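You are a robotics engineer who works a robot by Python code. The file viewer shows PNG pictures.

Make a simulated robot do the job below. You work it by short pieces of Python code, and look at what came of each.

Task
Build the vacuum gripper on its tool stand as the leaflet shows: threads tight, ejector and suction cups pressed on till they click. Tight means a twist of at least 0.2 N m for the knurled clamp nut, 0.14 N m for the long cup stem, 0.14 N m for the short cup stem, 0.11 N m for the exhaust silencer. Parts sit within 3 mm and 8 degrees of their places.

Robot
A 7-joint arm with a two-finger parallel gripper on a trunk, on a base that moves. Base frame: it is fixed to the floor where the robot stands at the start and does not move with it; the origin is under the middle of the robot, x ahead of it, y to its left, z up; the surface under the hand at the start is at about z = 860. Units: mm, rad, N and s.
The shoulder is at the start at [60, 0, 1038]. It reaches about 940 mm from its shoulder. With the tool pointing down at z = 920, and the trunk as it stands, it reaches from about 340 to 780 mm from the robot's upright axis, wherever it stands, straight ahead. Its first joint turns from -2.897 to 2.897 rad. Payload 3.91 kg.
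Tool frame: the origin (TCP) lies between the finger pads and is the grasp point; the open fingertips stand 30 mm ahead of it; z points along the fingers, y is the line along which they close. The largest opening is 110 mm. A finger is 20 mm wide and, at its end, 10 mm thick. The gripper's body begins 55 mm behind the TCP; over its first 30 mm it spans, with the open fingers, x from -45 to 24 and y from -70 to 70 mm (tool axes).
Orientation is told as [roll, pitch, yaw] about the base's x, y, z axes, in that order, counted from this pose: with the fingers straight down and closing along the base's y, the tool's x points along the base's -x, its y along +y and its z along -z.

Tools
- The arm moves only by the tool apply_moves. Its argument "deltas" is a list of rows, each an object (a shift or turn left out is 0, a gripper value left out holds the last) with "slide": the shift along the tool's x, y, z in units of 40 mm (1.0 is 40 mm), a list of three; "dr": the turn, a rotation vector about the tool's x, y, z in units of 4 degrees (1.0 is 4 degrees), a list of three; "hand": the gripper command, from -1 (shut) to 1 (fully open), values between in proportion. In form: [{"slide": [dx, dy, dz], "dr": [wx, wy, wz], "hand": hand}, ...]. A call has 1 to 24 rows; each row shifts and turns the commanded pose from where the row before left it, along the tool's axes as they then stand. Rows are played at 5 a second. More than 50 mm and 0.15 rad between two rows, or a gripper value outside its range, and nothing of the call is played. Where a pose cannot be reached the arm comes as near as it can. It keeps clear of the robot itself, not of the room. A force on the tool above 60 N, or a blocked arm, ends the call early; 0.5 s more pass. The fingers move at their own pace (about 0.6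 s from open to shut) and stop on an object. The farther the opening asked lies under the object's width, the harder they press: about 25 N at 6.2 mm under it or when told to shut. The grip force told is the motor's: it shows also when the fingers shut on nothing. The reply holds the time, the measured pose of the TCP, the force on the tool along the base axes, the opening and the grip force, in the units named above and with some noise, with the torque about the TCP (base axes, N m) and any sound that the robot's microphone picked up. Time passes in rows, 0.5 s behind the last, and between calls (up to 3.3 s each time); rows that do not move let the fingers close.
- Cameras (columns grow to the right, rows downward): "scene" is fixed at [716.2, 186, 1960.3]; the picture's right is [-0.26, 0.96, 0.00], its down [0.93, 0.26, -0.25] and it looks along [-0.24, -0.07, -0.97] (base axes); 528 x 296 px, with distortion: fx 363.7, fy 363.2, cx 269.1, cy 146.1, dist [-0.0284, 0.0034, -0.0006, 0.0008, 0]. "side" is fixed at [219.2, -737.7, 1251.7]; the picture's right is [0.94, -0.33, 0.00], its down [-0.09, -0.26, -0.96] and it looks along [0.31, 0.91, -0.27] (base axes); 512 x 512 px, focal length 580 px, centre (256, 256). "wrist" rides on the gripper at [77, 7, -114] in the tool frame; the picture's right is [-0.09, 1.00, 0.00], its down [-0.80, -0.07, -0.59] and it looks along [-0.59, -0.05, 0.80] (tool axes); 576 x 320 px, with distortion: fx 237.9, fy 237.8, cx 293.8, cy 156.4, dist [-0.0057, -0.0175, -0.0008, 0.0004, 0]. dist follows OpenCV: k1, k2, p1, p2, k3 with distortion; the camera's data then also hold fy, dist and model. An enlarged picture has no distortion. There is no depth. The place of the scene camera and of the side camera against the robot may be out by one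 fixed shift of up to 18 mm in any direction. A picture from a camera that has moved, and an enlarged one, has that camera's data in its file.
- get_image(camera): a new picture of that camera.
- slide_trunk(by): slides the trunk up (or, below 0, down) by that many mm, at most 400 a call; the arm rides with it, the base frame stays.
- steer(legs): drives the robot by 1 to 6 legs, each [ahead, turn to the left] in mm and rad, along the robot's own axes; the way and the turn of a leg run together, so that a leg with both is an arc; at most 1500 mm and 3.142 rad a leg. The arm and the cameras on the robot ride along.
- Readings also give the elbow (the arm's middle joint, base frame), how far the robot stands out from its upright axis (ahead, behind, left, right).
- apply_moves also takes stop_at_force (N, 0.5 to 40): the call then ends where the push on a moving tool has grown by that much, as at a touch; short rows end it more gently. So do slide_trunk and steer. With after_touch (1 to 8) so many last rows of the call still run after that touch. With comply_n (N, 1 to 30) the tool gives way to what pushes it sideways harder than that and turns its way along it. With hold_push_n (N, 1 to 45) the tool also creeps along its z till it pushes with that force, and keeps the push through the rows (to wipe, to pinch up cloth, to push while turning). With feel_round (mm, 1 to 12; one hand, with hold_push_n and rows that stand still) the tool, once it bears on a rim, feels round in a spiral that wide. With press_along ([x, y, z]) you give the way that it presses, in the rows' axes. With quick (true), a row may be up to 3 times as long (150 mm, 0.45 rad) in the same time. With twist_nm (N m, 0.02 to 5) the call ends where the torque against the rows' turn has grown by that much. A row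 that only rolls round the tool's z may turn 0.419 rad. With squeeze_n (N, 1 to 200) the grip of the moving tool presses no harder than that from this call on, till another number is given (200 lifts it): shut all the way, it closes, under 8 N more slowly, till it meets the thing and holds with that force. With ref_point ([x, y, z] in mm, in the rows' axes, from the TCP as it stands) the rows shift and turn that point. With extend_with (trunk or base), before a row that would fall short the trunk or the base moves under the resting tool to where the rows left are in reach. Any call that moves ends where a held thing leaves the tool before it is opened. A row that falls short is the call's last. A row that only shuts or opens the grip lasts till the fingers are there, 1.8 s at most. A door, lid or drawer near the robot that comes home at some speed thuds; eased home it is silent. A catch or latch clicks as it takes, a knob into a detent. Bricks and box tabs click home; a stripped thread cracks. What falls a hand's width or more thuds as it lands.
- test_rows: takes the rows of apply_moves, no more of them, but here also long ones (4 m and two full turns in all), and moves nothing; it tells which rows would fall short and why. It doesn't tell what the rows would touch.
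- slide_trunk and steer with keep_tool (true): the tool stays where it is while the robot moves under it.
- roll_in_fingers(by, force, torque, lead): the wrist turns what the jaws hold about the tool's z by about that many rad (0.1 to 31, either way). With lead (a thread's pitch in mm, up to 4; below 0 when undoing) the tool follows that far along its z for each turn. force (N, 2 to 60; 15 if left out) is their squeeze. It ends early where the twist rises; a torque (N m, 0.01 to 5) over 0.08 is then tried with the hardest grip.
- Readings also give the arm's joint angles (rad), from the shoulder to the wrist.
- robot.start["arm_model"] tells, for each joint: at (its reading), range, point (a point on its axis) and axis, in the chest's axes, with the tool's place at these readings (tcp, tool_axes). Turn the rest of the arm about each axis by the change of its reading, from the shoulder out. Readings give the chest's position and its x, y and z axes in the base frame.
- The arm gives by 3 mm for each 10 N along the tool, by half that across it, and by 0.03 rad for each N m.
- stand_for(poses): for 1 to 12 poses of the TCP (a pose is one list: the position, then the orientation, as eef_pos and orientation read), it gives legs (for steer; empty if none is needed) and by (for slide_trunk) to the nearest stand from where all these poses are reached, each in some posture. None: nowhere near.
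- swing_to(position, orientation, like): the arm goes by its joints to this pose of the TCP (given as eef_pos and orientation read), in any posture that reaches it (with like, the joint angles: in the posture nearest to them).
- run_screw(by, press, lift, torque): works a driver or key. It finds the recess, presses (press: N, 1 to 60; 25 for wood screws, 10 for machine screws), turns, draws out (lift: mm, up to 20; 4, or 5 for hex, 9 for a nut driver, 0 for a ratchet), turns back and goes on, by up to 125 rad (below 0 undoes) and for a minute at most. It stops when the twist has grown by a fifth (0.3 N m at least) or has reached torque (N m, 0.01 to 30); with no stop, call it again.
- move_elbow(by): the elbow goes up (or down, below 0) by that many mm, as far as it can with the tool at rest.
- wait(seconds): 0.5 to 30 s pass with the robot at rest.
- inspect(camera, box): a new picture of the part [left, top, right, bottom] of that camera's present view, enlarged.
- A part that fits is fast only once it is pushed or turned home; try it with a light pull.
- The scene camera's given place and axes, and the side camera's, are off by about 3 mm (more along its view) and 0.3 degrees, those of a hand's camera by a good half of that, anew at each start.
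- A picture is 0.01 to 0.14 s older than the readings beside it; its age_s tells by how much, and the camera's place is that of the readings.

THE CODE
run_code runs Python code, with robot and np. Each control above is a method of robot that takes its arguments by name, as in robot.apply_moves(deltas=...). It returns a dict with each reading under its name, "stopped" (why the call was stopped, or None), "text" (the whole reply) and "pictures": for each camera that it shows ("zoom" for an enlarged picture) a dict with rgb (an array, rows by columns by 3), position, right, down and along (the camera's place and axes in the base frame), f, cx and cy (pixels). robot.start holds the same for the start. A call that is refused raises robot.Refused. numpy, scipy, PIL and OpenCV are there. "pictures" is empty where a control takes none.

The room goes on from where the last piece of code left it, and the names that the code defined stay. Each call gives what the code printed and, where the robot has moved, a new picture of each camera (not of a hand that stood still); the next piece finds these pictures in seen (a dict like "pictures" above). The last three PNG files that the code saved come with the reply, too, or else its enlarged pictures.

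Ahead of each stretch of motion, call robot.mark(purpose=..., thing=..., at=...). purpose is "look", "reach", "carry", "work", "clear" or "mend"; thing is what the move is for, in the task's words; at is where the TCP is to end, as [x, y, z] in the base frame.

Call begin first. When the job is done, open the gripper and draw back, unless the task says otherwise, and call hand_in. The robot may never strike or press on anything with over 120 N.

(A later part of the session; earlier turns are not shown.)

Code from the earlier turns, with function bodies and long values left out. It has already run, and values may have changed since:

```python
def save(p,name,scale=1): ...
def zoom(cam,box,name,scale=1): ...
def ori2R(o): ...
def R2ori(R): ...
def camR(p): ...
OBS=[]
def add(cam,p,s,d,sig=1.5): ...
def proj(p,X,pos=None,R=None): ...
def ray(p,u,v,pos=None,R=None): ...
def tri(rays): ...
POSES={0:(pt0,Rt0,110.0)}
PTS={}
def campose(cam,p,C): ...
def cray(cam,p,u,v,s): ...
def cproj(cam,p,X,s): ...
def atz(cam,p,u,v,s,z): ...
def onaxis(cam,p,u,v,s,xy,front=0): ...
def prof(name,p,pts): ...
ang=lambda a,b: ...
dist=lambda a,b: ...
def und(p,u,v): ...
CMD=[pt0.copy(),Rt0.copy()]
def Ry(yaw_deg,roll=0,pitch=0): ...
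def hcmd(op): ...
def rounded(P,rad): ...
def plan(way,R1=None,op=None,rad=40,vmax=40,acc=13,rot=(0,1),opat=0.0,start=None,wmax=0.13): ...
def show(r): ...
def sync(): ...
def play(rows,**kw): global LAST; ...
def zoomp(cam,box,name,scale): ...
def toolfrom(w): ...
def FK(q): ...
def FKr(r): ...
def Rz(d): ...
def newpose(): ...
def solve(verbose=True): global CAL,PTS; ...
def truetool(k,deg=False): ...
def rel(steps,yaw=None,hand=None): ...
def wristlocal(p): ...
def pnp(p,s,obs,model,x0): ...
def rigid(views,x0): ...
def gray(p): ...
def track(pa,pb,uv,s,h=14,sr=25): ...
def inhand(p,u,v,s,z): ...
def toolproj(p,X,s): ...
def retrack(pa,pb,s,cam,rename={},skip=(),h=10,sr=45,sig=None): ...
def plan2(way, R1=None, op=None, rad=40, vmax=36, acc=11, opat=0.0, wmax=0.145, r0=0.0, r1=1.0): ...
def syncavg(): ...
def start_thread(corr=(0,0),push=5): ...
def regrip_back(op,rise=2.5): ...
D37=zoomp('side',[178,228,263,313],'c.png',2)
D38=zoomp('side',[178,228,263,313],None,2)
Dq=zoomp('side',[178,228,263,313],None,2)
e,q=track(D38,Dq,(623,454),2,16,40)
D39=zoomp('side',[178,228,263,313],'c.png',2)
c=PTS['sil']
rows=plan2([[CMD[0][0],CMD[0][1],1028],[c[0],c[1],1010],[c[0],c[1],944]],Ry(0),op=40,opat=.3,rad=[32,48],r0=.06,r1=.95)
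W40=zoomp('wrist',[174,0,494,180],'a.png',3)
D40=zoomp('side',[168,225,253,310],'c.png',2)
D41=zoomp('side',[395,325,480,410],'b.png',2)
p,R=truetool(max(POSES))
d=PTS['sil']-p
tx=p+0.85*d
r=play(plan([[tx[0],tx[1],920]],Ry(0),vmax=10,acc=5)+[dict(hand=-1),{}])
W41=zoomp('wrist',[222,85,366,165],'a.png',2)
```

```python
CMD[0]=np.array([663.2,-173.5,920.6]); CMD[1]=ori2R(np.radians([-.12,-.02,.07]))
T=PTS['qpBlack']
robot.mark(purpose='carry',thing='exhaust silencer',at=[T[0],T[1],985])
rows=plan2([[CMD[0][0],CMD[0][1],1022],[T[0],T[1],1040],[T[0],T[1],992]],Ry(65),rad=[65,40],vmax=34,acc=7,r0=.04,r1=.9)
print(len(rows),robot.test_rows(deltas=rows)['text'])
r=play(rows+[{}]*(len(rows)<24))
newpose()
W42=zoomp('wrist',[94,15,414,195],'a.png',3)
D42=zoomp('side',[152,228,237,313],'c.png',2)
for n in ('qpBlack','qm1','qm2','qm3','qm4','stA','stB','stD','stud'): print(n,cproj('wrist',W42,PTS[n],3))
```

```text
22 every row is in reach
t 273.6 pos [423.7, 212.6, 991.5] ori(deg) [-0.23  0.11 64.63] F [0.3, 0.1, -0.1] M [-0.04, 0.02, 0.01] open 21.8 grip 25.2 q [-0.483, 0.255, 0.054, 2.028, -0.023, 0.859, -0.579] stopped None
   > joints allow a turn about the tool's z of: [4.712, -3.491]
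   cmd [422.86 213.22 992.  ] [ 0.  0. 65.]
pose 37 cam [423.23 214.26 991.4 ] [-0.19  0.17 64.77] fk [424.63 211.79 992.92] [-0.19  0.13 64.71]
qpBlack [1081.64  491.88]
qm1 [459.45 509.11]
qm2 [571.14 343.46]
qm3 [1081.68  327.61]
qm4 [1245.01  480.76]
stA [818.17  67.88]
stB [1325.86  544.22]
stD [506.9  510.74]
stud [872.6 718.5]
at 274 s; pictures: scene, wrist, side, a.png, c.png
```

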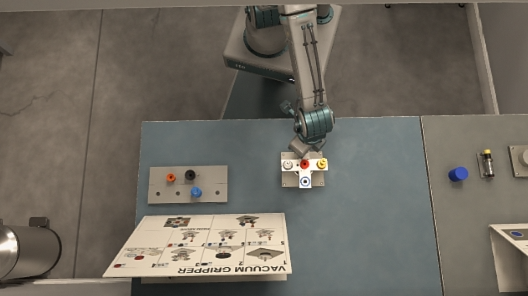

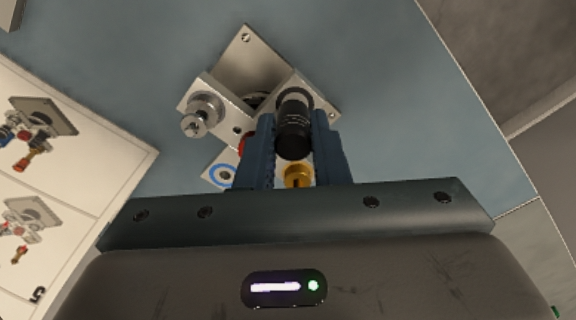

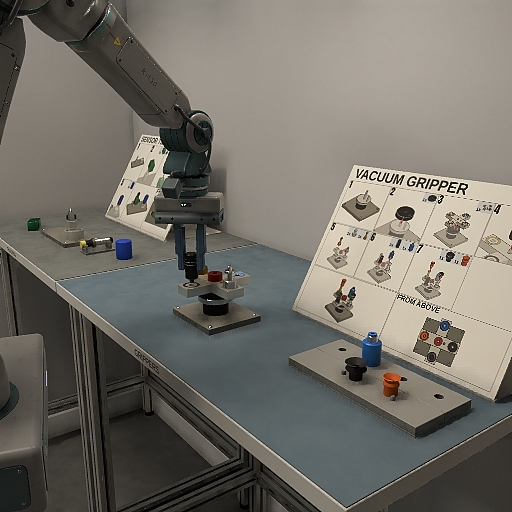

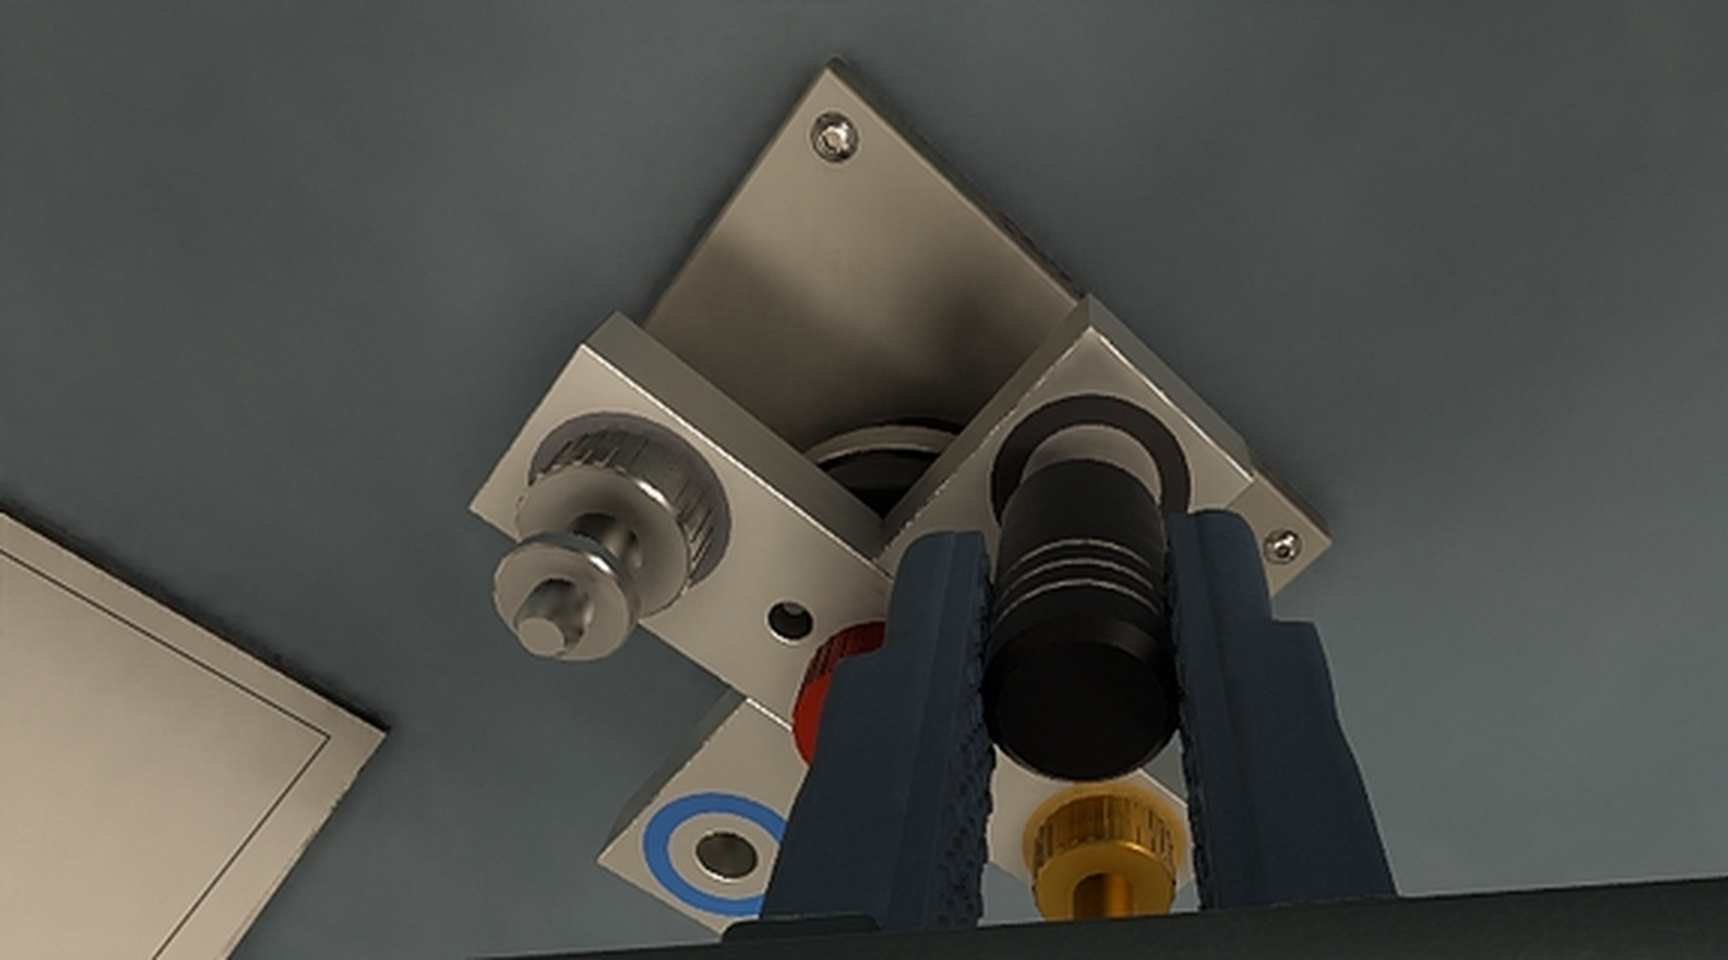

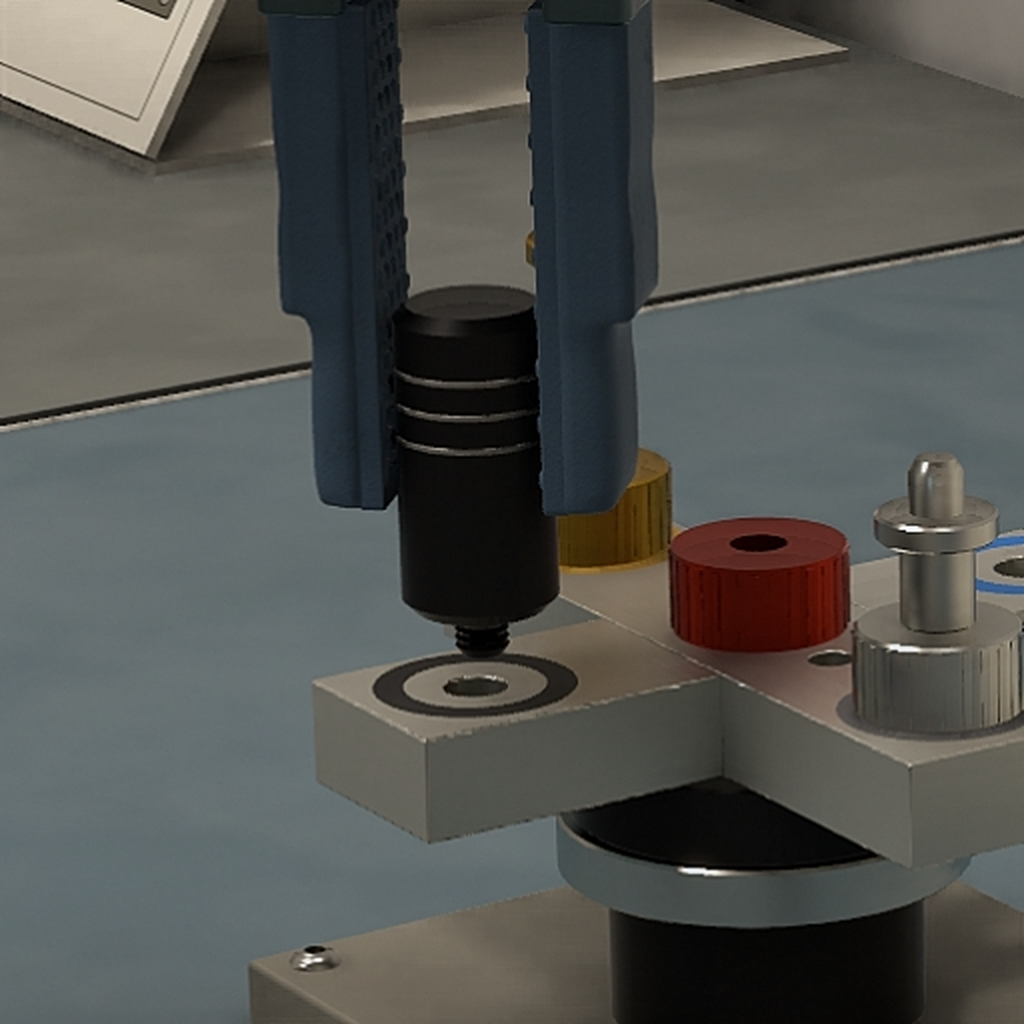

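```python
add('wrist',W42,3,dict(qm1=(469,508),qm2=(583,344),qm3=(1092,327),qm4=(1255,481),stA=(828,67),stB=(1332,544),qpBlue=(726,856),qm8=(597,859),shtF=(540,636),sil2=(1082,714)),1.5)
add('side',D42,2,dict(sil2=(472,302),shtF=(936,458)),2)
solve(['sil2','qpBlack','shtF'])
p,R=truetool(max(POSES)); l=R.T@(PTS['sil2']-p); tip=PTS['sil2']+R@[0,0,53]; d=PTS['qpBlack']-tip; print(l,tip,d)
print(onaxis('side',D42,483,650,2,tip),onaxis('side',D42,483,650,2,PTS['qpBlack']),cproj('side',D42,PTS['qpBlack'],2))
assert np.abs(d[:2]).max()<2
CMD[0]=p.copy(); CMD[1]=ori2R(np.radians([-.1,.05,64.9]))
steps=[[d[0]*.55,d[1]*.55,-1],[d[0]*.35,d[1]*.35,-2]]+[[0,0,-1]]*10
r=play(rel(steps),stop_at_force=4)
newpose()
D43=zoomp('side',[152,228,237,313],'c.png',2)
W43=zoomp('wrist',[94,15,414,195],None,3)
retrack(W42,W43,3,'wrist',{'sil2':'sil3'},skip=('sil2',),sr=35); add('wrist',W43,3,dict(sil3=(1082,714)),1.5); retrack(D42,D43,2,'side',{'sil2':'sil3'},skip=('shtF',),h=25,sr=80)
solve(['sil3','qpBlack'])
```

```text
cost 134.5 733 [ 0.17  0.45  1.09 -2.07  4.47  0.58 -0.26  0.9  -0.05]
bad wrist 1 F-+ [-0.14 -2.98]
qpBlack [422.84 213.2  932.8 ]
shtF [484.06 180.32 970.72]
sil2 [424.19 213.13 990.87]
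tool 37 [424.32 213.38 991.87] [-0.22  0.12 64.74]
[0.27 0.01 1.  ] [424.33 212.94 937.87] [-1.49  0.26 -5.07]
[ -0.21 938.13] [  1.3  938.16] [475.27 685.11]
t 276.2 pos [423.0, 213.0, 983.7] ori(deg) [-0.23  0.   64.63] F [-0.3, 0.0, 0.8] M [0.04, 0.01, 0.01] open 21.8 grip 24.8 q [-0.483, 0.265, 0.054, 2.042, -0.023, 0.834, -0.578] stopped stopped in row 11: the force on the tool changed by as much as was asked; the commanded pose now lies on the row's line, as far along as the tool got
   > joints allow a turn about the tool's z of: [4.712, -3.491]
   > stopped in row 11: the force on the tool changed by as much as was asked; the commanded pose now lies on the row's line, as far along as the tool got
   cmd [422.97 213.61 978.87] [-0.1   0.05 64.9 ]
pose 38 cam [423.01 214.34 984.68] [-0.14  0.11 64.66] fk [423.5  211.37 984.65] [-0.18  0.04 64.67]
weak qm3 0.8884866
fail qm4
fail shtF
cost 150.7 758 [ 0.15  0.5   1.11 -1.73  4.51  0.56 -0.26  0.89 -0.05]
bad wrist 1 F-+ [-0.16 -2.95]
bad side 38 sil3 [ 2.71 -0.84]
qpBlack [422.88 213.15 932.82]
sil3 [422.05 213.2  983.32]
tool 38 [422.7  213.6  984.04] [-0.26  0.03 64.69]
at 276 s; pictures: scene, wrist, side, c.png
```

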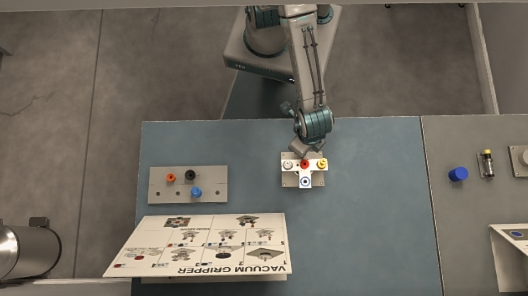

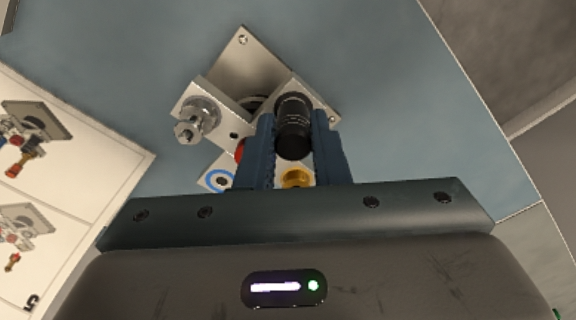

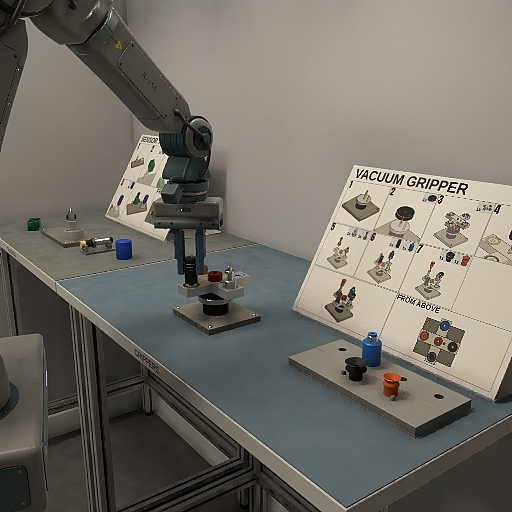

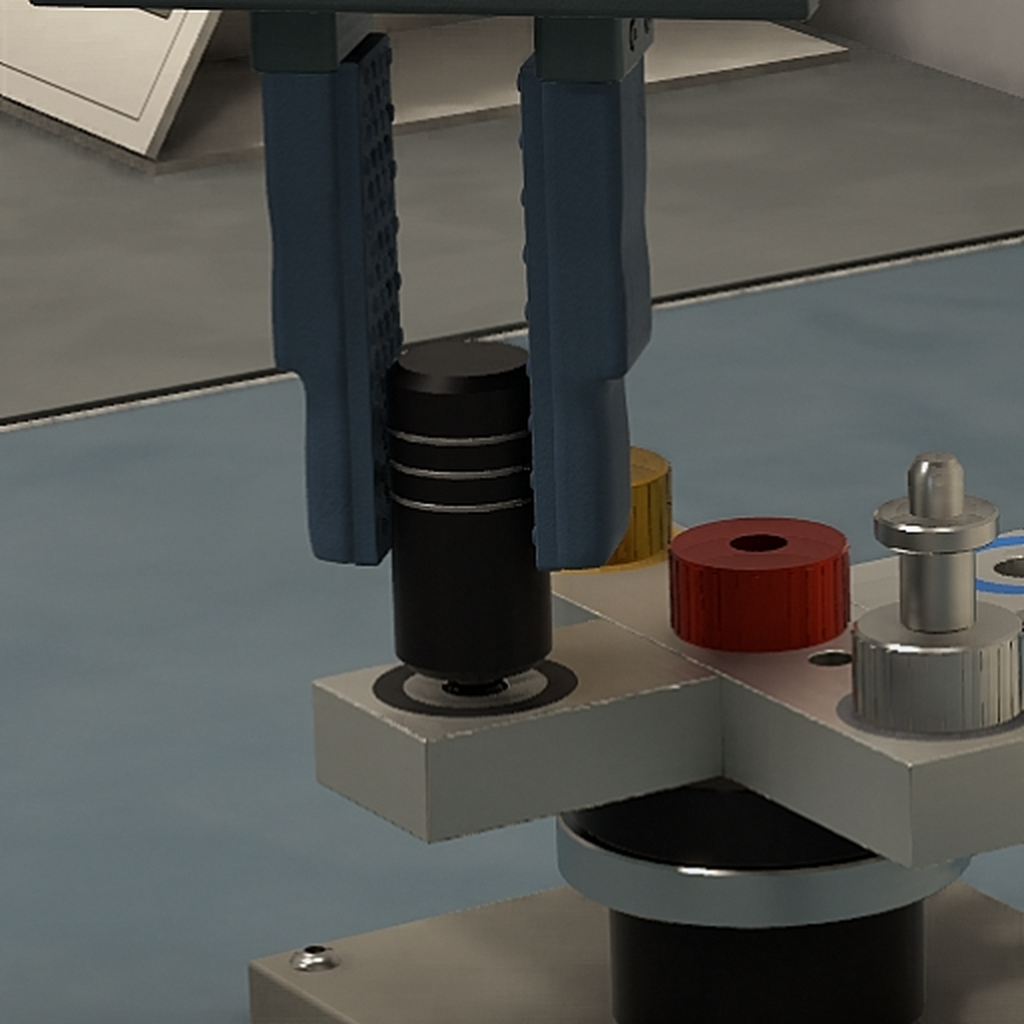

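```python
OBS[:]=[o for o in OBS if o[2]!='sil3']
CMD[0]=truetool(38)[0]; CMD[1]=ori2R(np.radians([-.1,.05,64.9]))
robot.mark(purpose='work',thing='exhaust silencer',at=[422.9,213.2,979])
r=start_thread((0,0))
D44=zoomp('side',[152,228,237,313],None,2)
e,q=track(D43,D44,(462,475),2,25,14); print(e,q,'drop',e[1]/6.8)
assert .35<e[1]/6.8<1.5 and abs(e[0])<5 and not r['stopped']
r=regrip_back(32)
Dq=zoomp('side',[152,228,237,313],None,2); e,q=track(D44,Dq,(462,479),2,22,14); print(e,q)
assert np.abs(e).max()<5 and q>.7
r=robot.roll_in_fingers(by=28,force=18,torque=0.18,lead=1.25); LAST=r; show(r); sync(); print(r['elbow'])
newpose()
D45=zoomp('side',[152,228,237,313],'c.png',2)
print(cproj('side',D45,np.r_[PTS['qpBlack'][:2],978.5],2))
```

```text
t 279.3 pos [423.6, 213.8, 982.9] ori(deg) [  -0.11   -0.11 -115.34] F [-2.5, -0.7, 6.0] M [0.02, 0.0, 0.02] open 21.9 grip 25.4 q [-0.922, 0.295, -0.456, 2.039, 0.173, 0.848, 2.381] stopped None
   > joints allow a turn about the tool's z of: [1.571, -6.283]
   cmd [422.7  213.6  983.44] [   0.1    -0.05 -115.1 ]
[-0.33  4.28] 0.93343526 drop 0.6294760283301859
t 282.2 pos [423.9, 212.6, 983.3] ori(deg) [ 0.06 -0.23 74.94] F [-0.1, -0.2, -1.0] M [-0.02, -0.02, -0.01] open 31.8 grip 0.1 q [-0.396, 0.267, 0.15, 2.042, -0.049, 0.834, -0.733] stopped None
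   > joints allow a turn about the tool's z of: [4.887, -3.316]
   cmd [423.61 213.8  985.4 ] [ 0.13  0.09 74.66]
[-0.   0.2] 0.9476023
t 319.9 pos [422.4, 213.8, 980.1] ori(deg) [ -0.11  -0.34 -42.74] F [-0.1, 0.6, 1.5] M [-0.03, 0.01, -0.01] open 35.1 grip 0.1 q [-1.096, 0.328, -0.658, 2.046, 0.255, 0.848, 1.038] stopped the twist at the wrist rose to the torque asked for
   > mean force: [0.16, 0.36, 0.25]
   > fingers rolled: 15.568
   > strokes: 7
   > stopped: the twist at the wrist rose to the torque asked for
[147.8, 122.6, 1386.2]
pose 39 cam [423.84 212.89 980.85] [ -0.05  -0.31 -42.75] fk [423.28 213.08 978.98] [ -0.11  -0.46 -42.64]
[464.68 385.48]
at 320 s; pictures: scene, wrist, side, c.png
```

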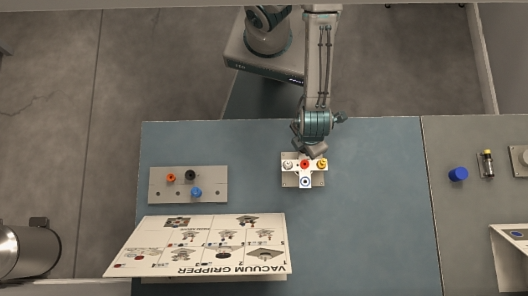

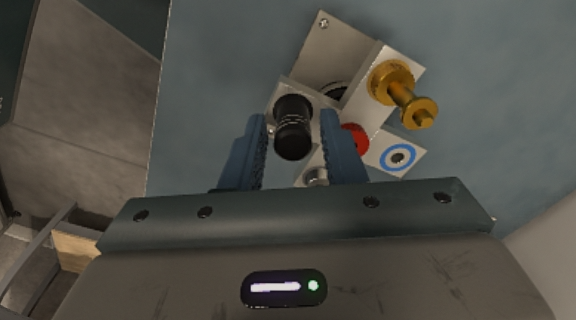

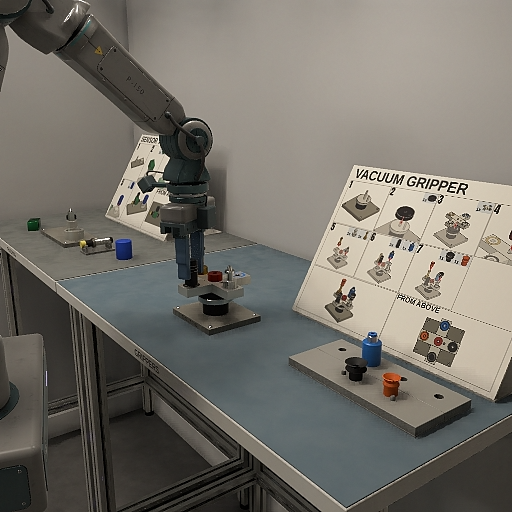

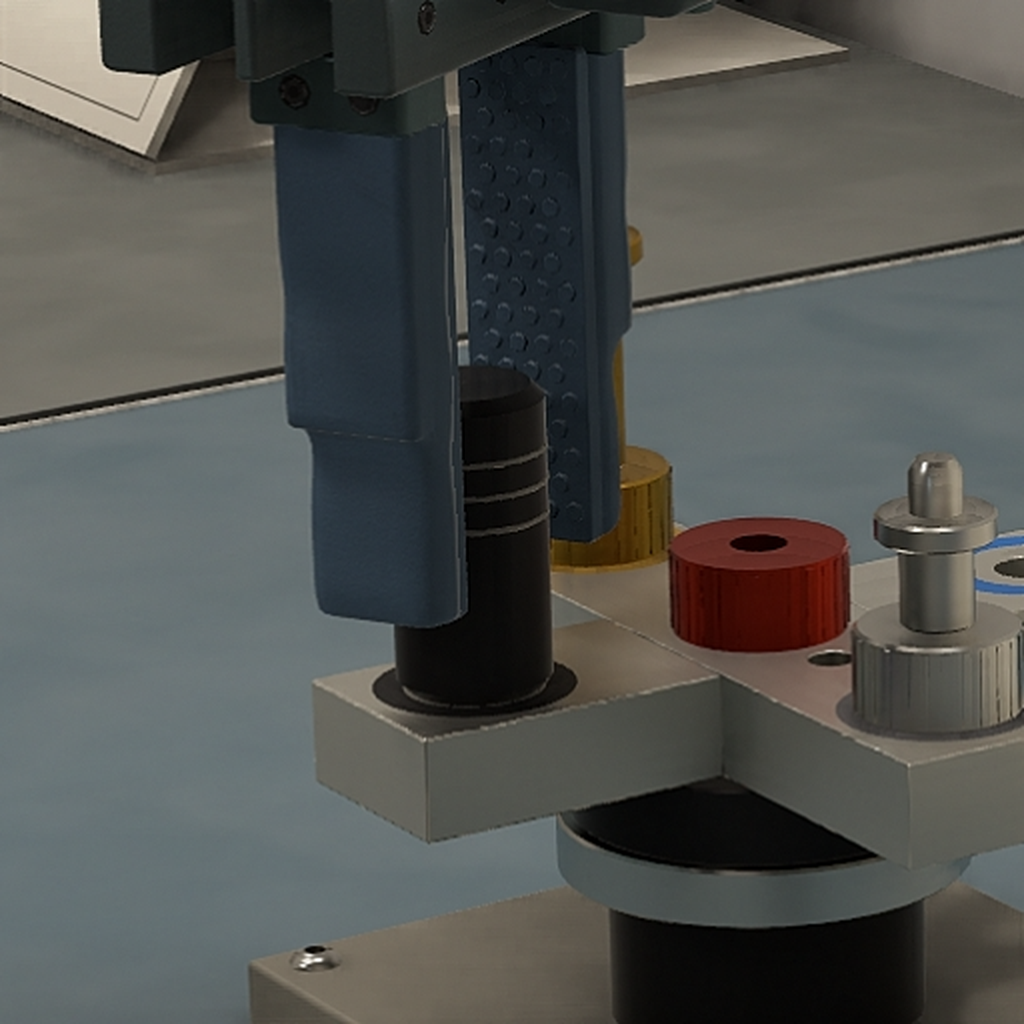

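```python
syncavg()
c=PTS['ej']; print(c)
rows=plan2([[CMD[0][0],CMD[0][1],1036],[c[0],c[1],1008],[c[0],c[1],942]],Ry(0),op=44,opat=.3,rad=[30,46],r0=.06,r1=.95)
print(len(rows),robot.test_rows(deltas=rows)['text'])
robot.mark(purpose='reach',thing='ejector',at=[c[0],c[1],913])
r=play(rows+[{}])
newpose()
W44=zoomp('wrist',[94,15,414,195],'a.png',3)
D46=zoomp('side',[168,225,253,310],'c.png',2)
for n in ('ej','bcup','ocup','peg1','peg2'): print(n,cproj('wrist',W44,PTS[n],3))
```

```text
[628.34 -59.15 921.69]
16 every row is in reach
t 323.5 pos [629.2, -58.1, 944.5] ori(deg) [ 0.23 -0.11  0.11] F [-0.1, 0.7, -0.6] M [-0.02, 0.01, -0.03] open 44.1 grip 0.1 q [-0.222, 0.71, -0.496, 1.518, 0.38, 1.009, -0.38] stopped None
   > joints allow a turn about the tool's z of: [3.84, -3.491]
   cmd [628.34 -59.15 942.  ] [ 0.  0. -0.]
pose 40 cam [629.75 -57.41 944.64] [ 0.24 -0.11  0.26] fk [628.93 -58.93 943.95] [ 0.2 -0.1  0.2]
ej [1066.13  608.59]
bcup [752.7  216.72]
ocup [396.18 431.85]
peg1 [900.98  90.31]
peg2 [340.63 351.55]
at 323 s; pictures: scene, wrist, side, a.png, c.png
```

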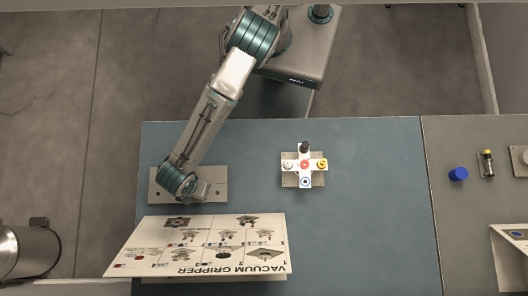

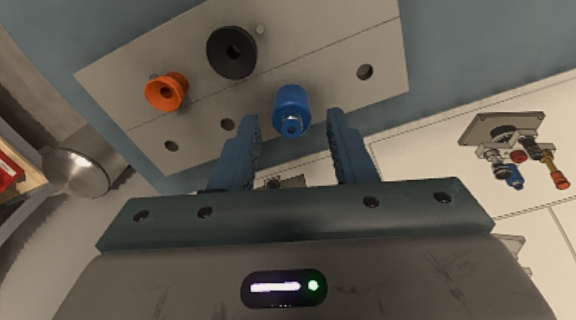

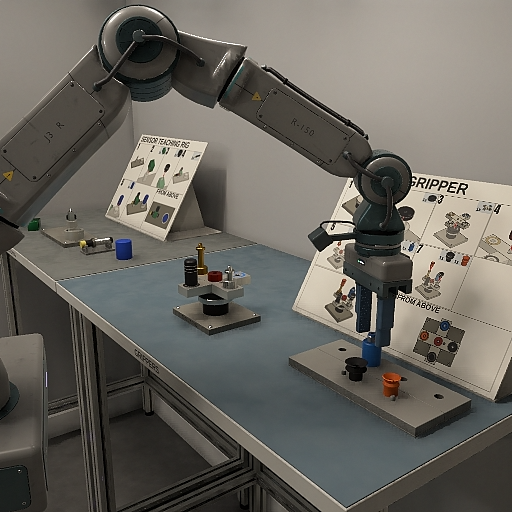

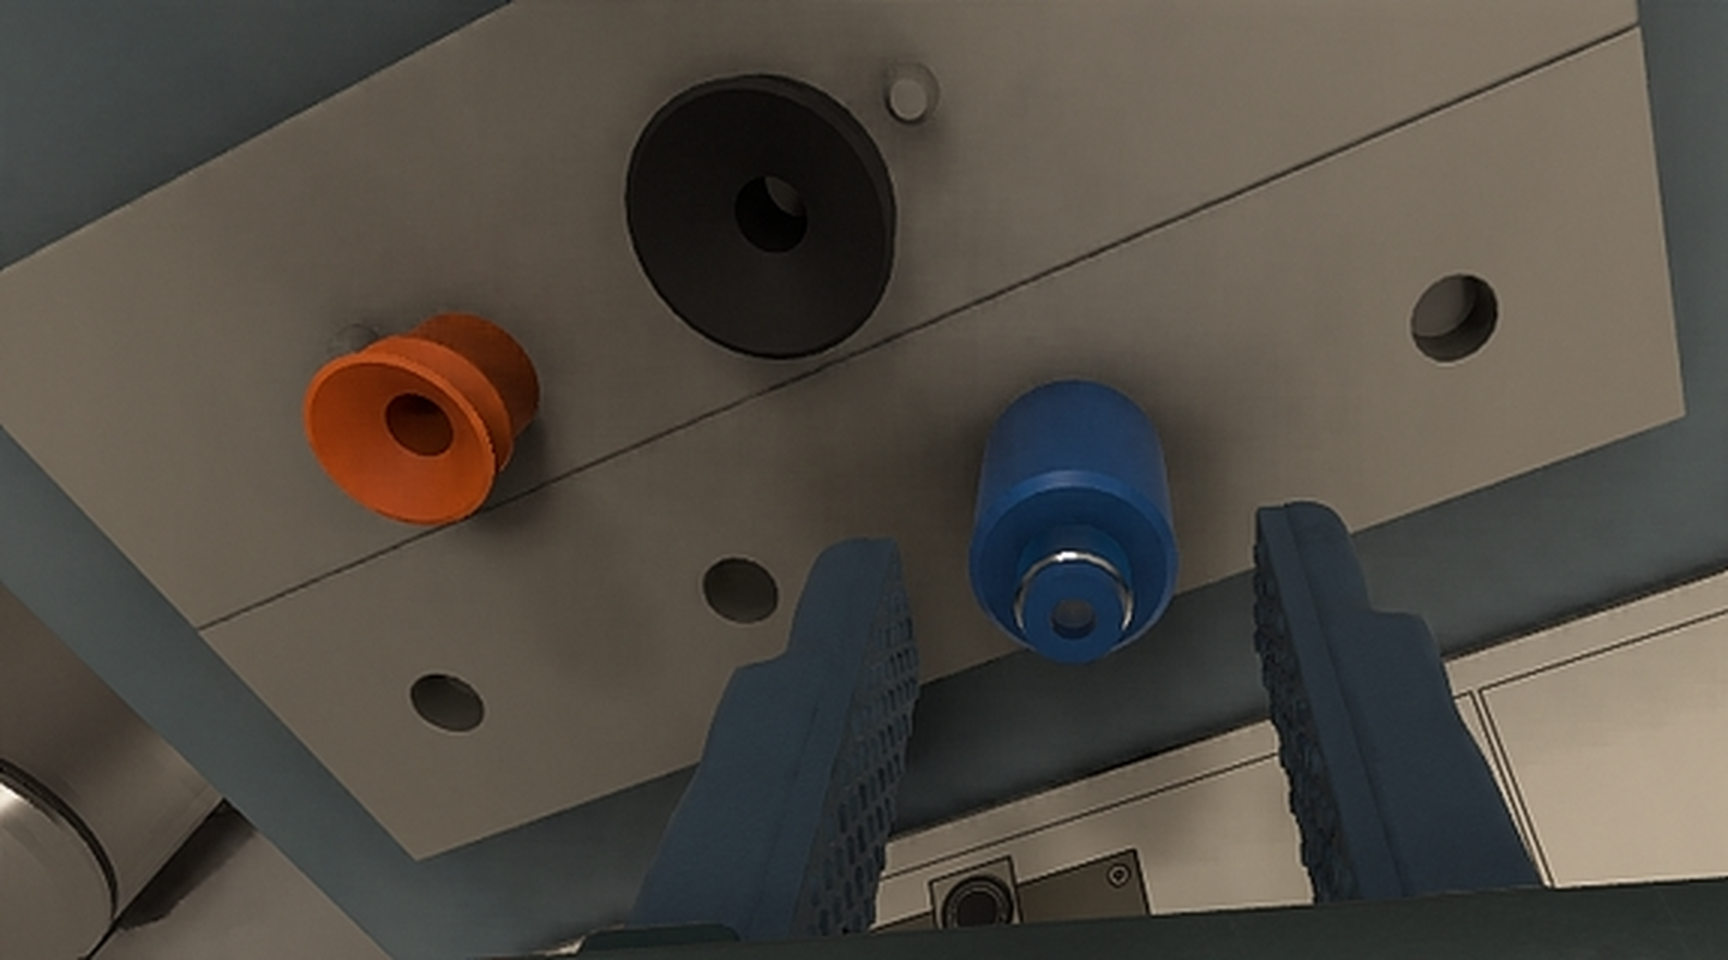

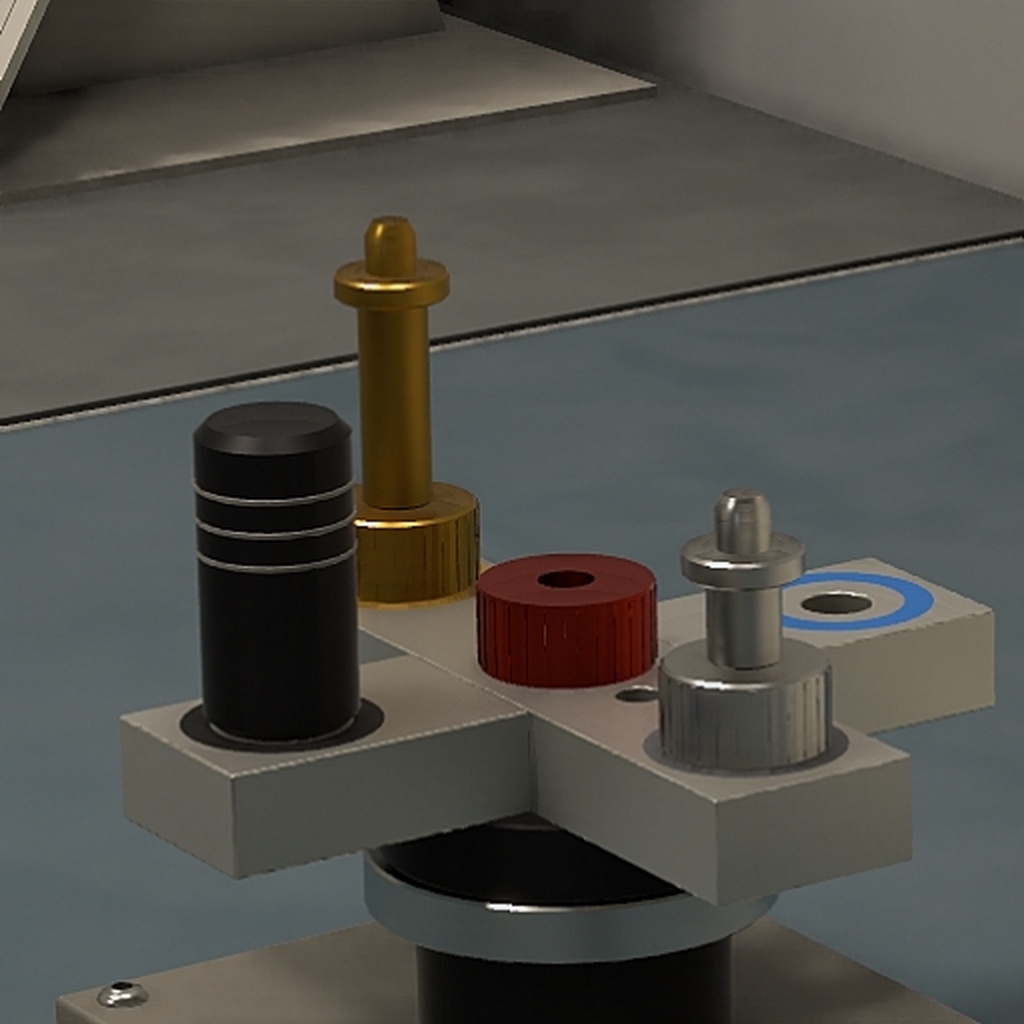

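```python
add('wrist',W44,3,dict(ej=(1073,618),peg1=(908,98),rk3=(1685,414)),1.7)
add('wrist',W44,3,dict(ocup=(401,438),bcup=(758,223)),3)
solve(['ej','ocup','peg2','bcup','peg1'])
p,R=truetool(max(POSES)); d=PTS['ej']-p; print(d)
assert np.abs(d[:2]).max()<4
CMD[0]=p.copy(); CMD[1]=ori2R(np.radians([.1,-.05,.1]))
tx=p+0.85*d
r=play(plan([[tx[0],tx[1],912]],Ry(0),vmax=12,acc=5)+[dict(hand=-1),{}])
newpose()
W45=zoomp('wrist',[222,90,366,170],'a.png',2)
print(toolproj(W45,[0,0,-9.3],2))
```

```text
cost 144.9 779 [ 0.15  0.44  1.12 -2.    4.47  0.36 -0.26  0.89 -0.05]
bad wrist 1 F-+ [-0.16 -2.94]
ej [628.4  -59.16 921.75]
peg1 [574.93 -75.66 879.64]
bcup [584.27 -93.24 898.69]
ocup [ 606.79 -147.11  898.69]
peg2 [ 601.15 -161.56  879.64]
tool 40 [628.99 -58.19 943.93] [ 0.22 -0.1   0.21]
[ -0.59  -0.97 -22.17]
t 325.4 pos [628.6, -60.1, 911.3] ori(deg) [-0.29  0.06  0.23] F [0.6, -0.8, 0.1] M [0.02, -0.03, 0.0] open 26.8 grip 24.9 q [-0.213, 0.754, -0.476, 1.541, 0.391, 0.942, -0.389] stopped None
   > mean force: [0.16, -0.09, 0.46]
   > joints allow a turn about the tool's z of: [3.84, -3.491]
   cmd [628.49 -59.01 912.  ] [0. 0. 0.]
pose 41 cam [628.61 -58.99 911.25] [-0.25  0.07  0.26] fk [628.85 -59.38 911.  ] [-0.34  0.01  0.29]
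[572.77 556.57]
at 325 s; pictures: scene, wrist, side, a.png
```

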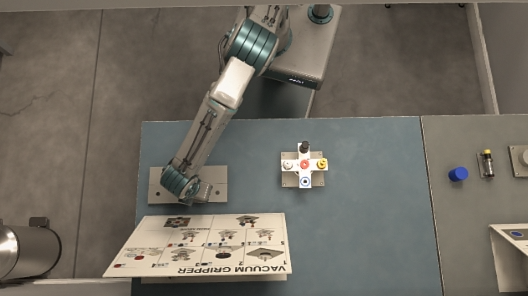

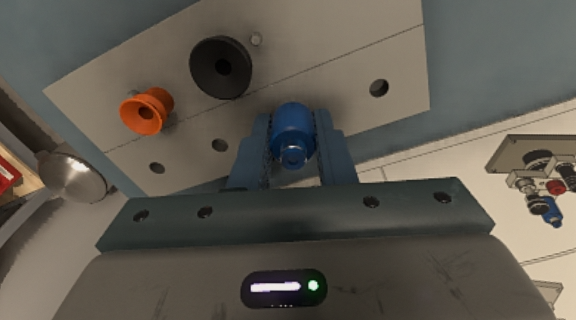

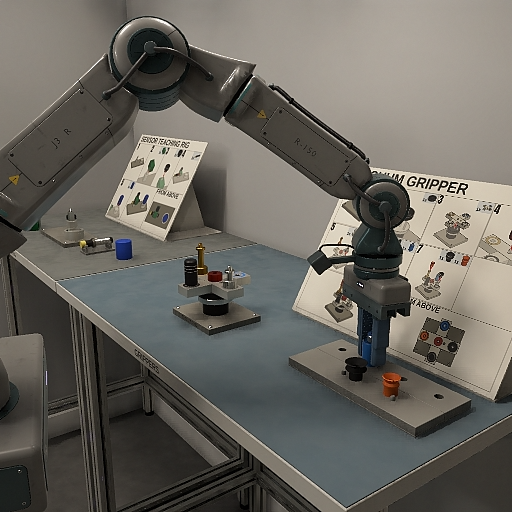

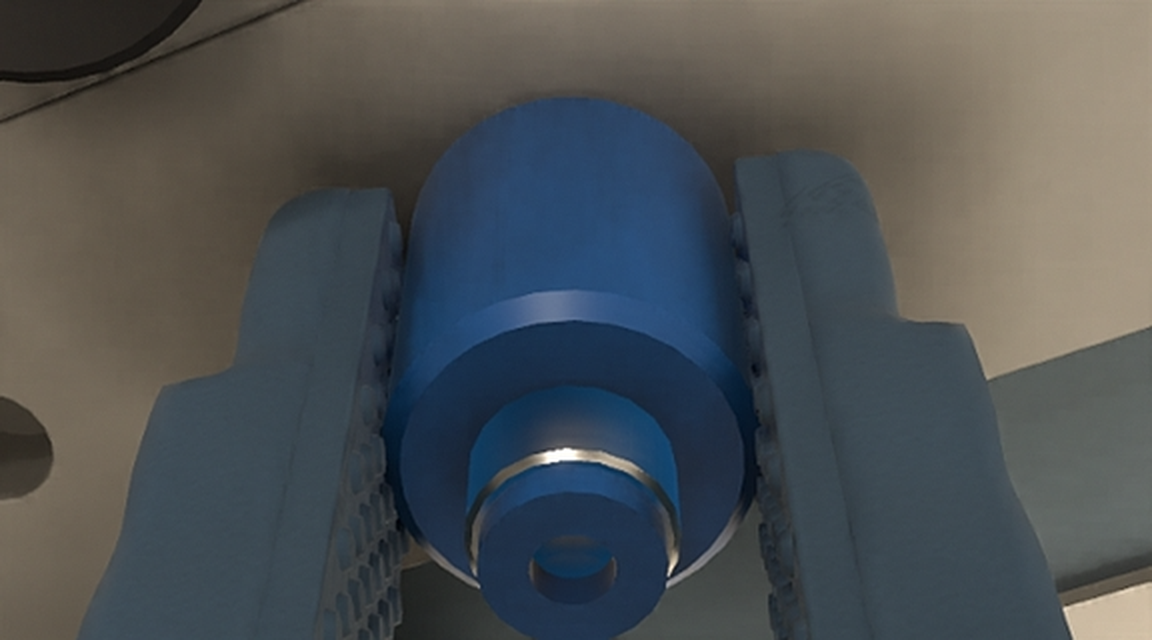

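```python
CMD[0]=np.array([628.3,-59.2,911.4]); CMD[1]=ori2R(np.radians([-.15,.0,.15]))
T=PTS['qpBlue']
robot.mark(purpose='carry',thing='ejector',at=[T[0],T[1],971])
rows=plan2([[CMD[0][0],CMD[0][1],1010],[T[0],T[1],1018],[T[0],T[1],987]],Ry(50),rad=[55,28],vmax=32,acc=7,r0=.04,r1=.93)
print(len(rows))
r=play(rows+[{}])
newpose()
W46=zoomp('wrist',[184,5,524,195],'a.png',3)
D47=zoomp('side',[185,222,270,307],'c.png',2)
for n in ('qpBlue','qm1','qm2','qm3','qm7','qm8','stA','stB','stD','stud','shtF'): print(n,cproj('wrist',W46,PTS[n],3))
```

```text
18
t 329.4 pos [517.7, 242.0, 985.5] ori(deg) [ 0.23 -0.17 49.96] F [-0.2, -0.5, -1.2] M [0.01, -0.01, 0.0] open 26.8 grip 24.8 q [-0.696, 0.49, -0.284, 1.7, 0.169, 0.974, -0.524] stopped None
   > joints allow a turn about the tool's z of: [4.189, -3.491]
   cmd [516.77 241.47 987.  ] [ 0.  0. 50.]
pose 42 cam [519.28 241.78 985.87] [ 0.33 -0.14 50.01] fk [518.34 240.72 985.36] [ 0.35 -0.22 49.99]
qpBlue [555.12 529.28]
qm1 [204.33  83.33]
qm2 [ 303.1  -233.09]
qm3 [ 965.11 -502.35]
qm7 [594.17 657.86]
qm8 [409.65 572.74]
stA [ 490.41 -499.61]
stB [1182.14   28.1 ]
stD [229.01 258.04]
stud [736.93 237.1 ]
shtF [347.96  49.84]
at 329 s; pictures: scene, wrist, side, a.png, c.png
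```

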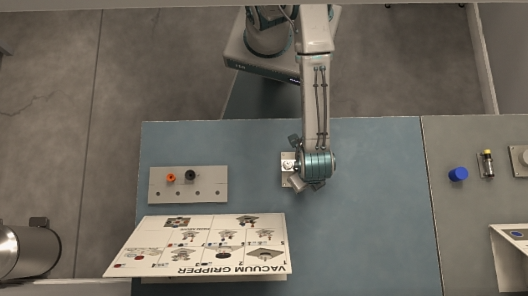

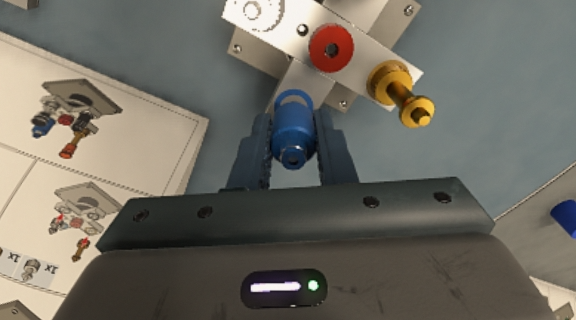

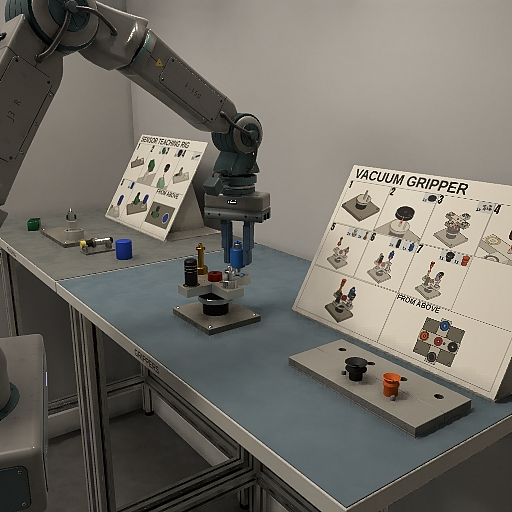

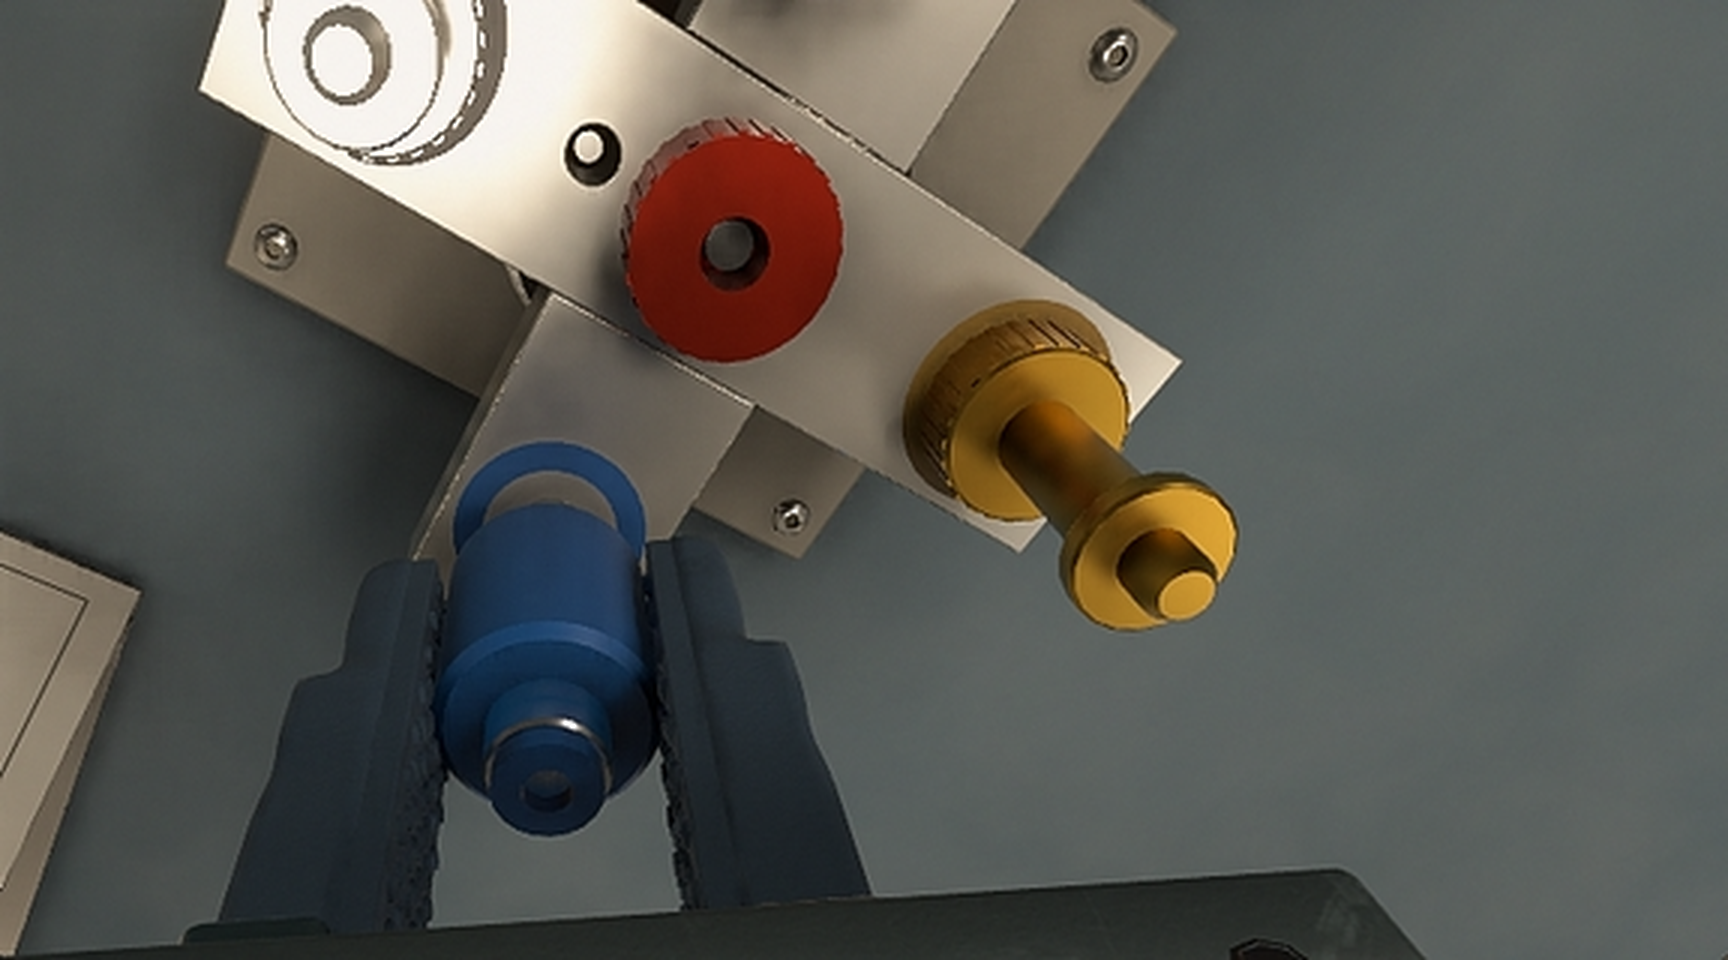

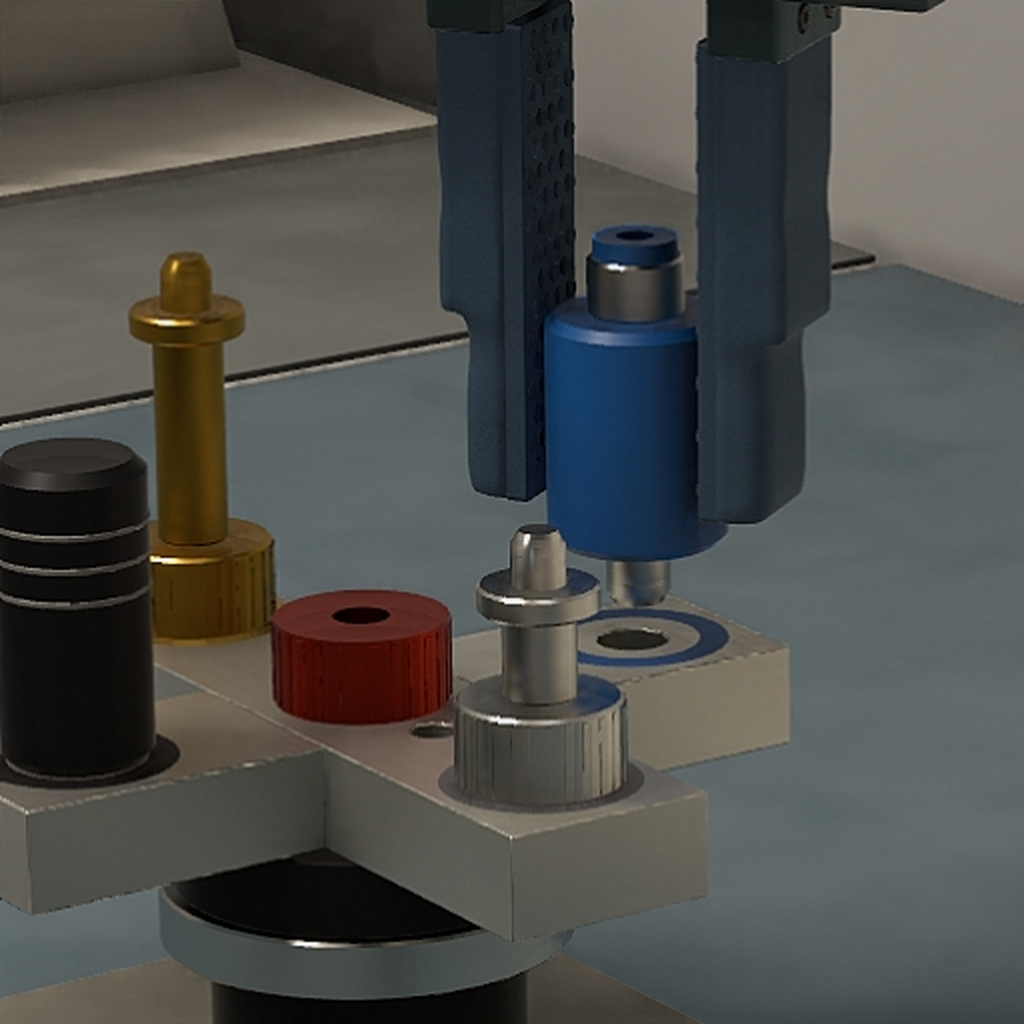

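```python
add('wrist',W46,3,dict(qm1=(199,90),qm5=(1182,361),qm6=(1019,552),stB=(1177,33),stD=(226,264),stC=(801,558),stud=(730,246),pin=(589,146),shtF=(341,59),lngF=(1187,595),ej2=(547,790)),1.5)
add('side',D47,2,dict(ej2=(635,235),lngF=(185.5,257)),1.5)
solve(['ej2','qpBlue','shtF','lngF'])
p,R=truetool(max(POSES)); l=R.T@(PTS['ej2']-p); tip=PTS['ej2']+R@[0,0,58]; d=PTS['qpBlue']-tip; print(l,tip,d)
print(onaxis('side',D47,638.5,599,2,tip),onaxis('side',D47,638.5,599,2,PTS['qpBlue']),cproj('side',D47,PTS['qpBlue'],2))
assert np.abs(d[:2]).max()<2.5
CMD[0]=p.copy(); CMD[1]=ori2R(np.radians([.2,-.1,50]))
steps=[[d[0]*.55,d[1]*.55,-1],[d[0]*.35,d[1]*.35,-2]]+[[0,0,-1]]*14
r=play(rel(steps),stop_at_force=5)
newpose()
D48=zoomp('side',[185,222,270,307],'c.png',2)
```

```text
cost 151.3 811 [ 0.16  0.44  1.12 -1.99  4.45  0.35 -0.26  0.89 -0.05]
bad wrist 1 F-+ [-0.17 -2.94]
qpBlue [516.79 241.45 932.83]
shtF [483.96 180.16 970.84]
lngF [455.76 274.19 990.77]
ej2 [517.98 241.38 996.73]
tool 42 [518.12 241.66 985.71] [ 0.3  -0.17 50.  ]
[  0.27  -0.02 -11.02] [517.86 241.71 938.73] [-1.07 -0.26 -5.9 ]
[  0.1  938.75] [  1.05 938.92] [632.15 636.78]
t 332.9 pos [517.7, 240.5, 971.3] ori(deg) [ 0.23 -0.17 49.96] F [-0.6, 0.1, 2.4] M [-0.04, 0.02, -0.01] open 26.8 grip 25.2 q [-0.693, 0.506, -0.278, 1.719, 0.175, 0.937, -0.527] stopped None
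   > joints allow a turn about the tool's z of: [4.189, -3.491]
   cmd [517.16 241.42 968.71] [ 0.2 -0.1 50. ]
pose 43 cam [516.38 242.36 970.11] [ 0.38 -0.17 49.97] fk [517.35 240.93 971.47] [ 0.29 -0.35 49.94]
at 333 s; pictures: scene, wrist, side, c.png
```

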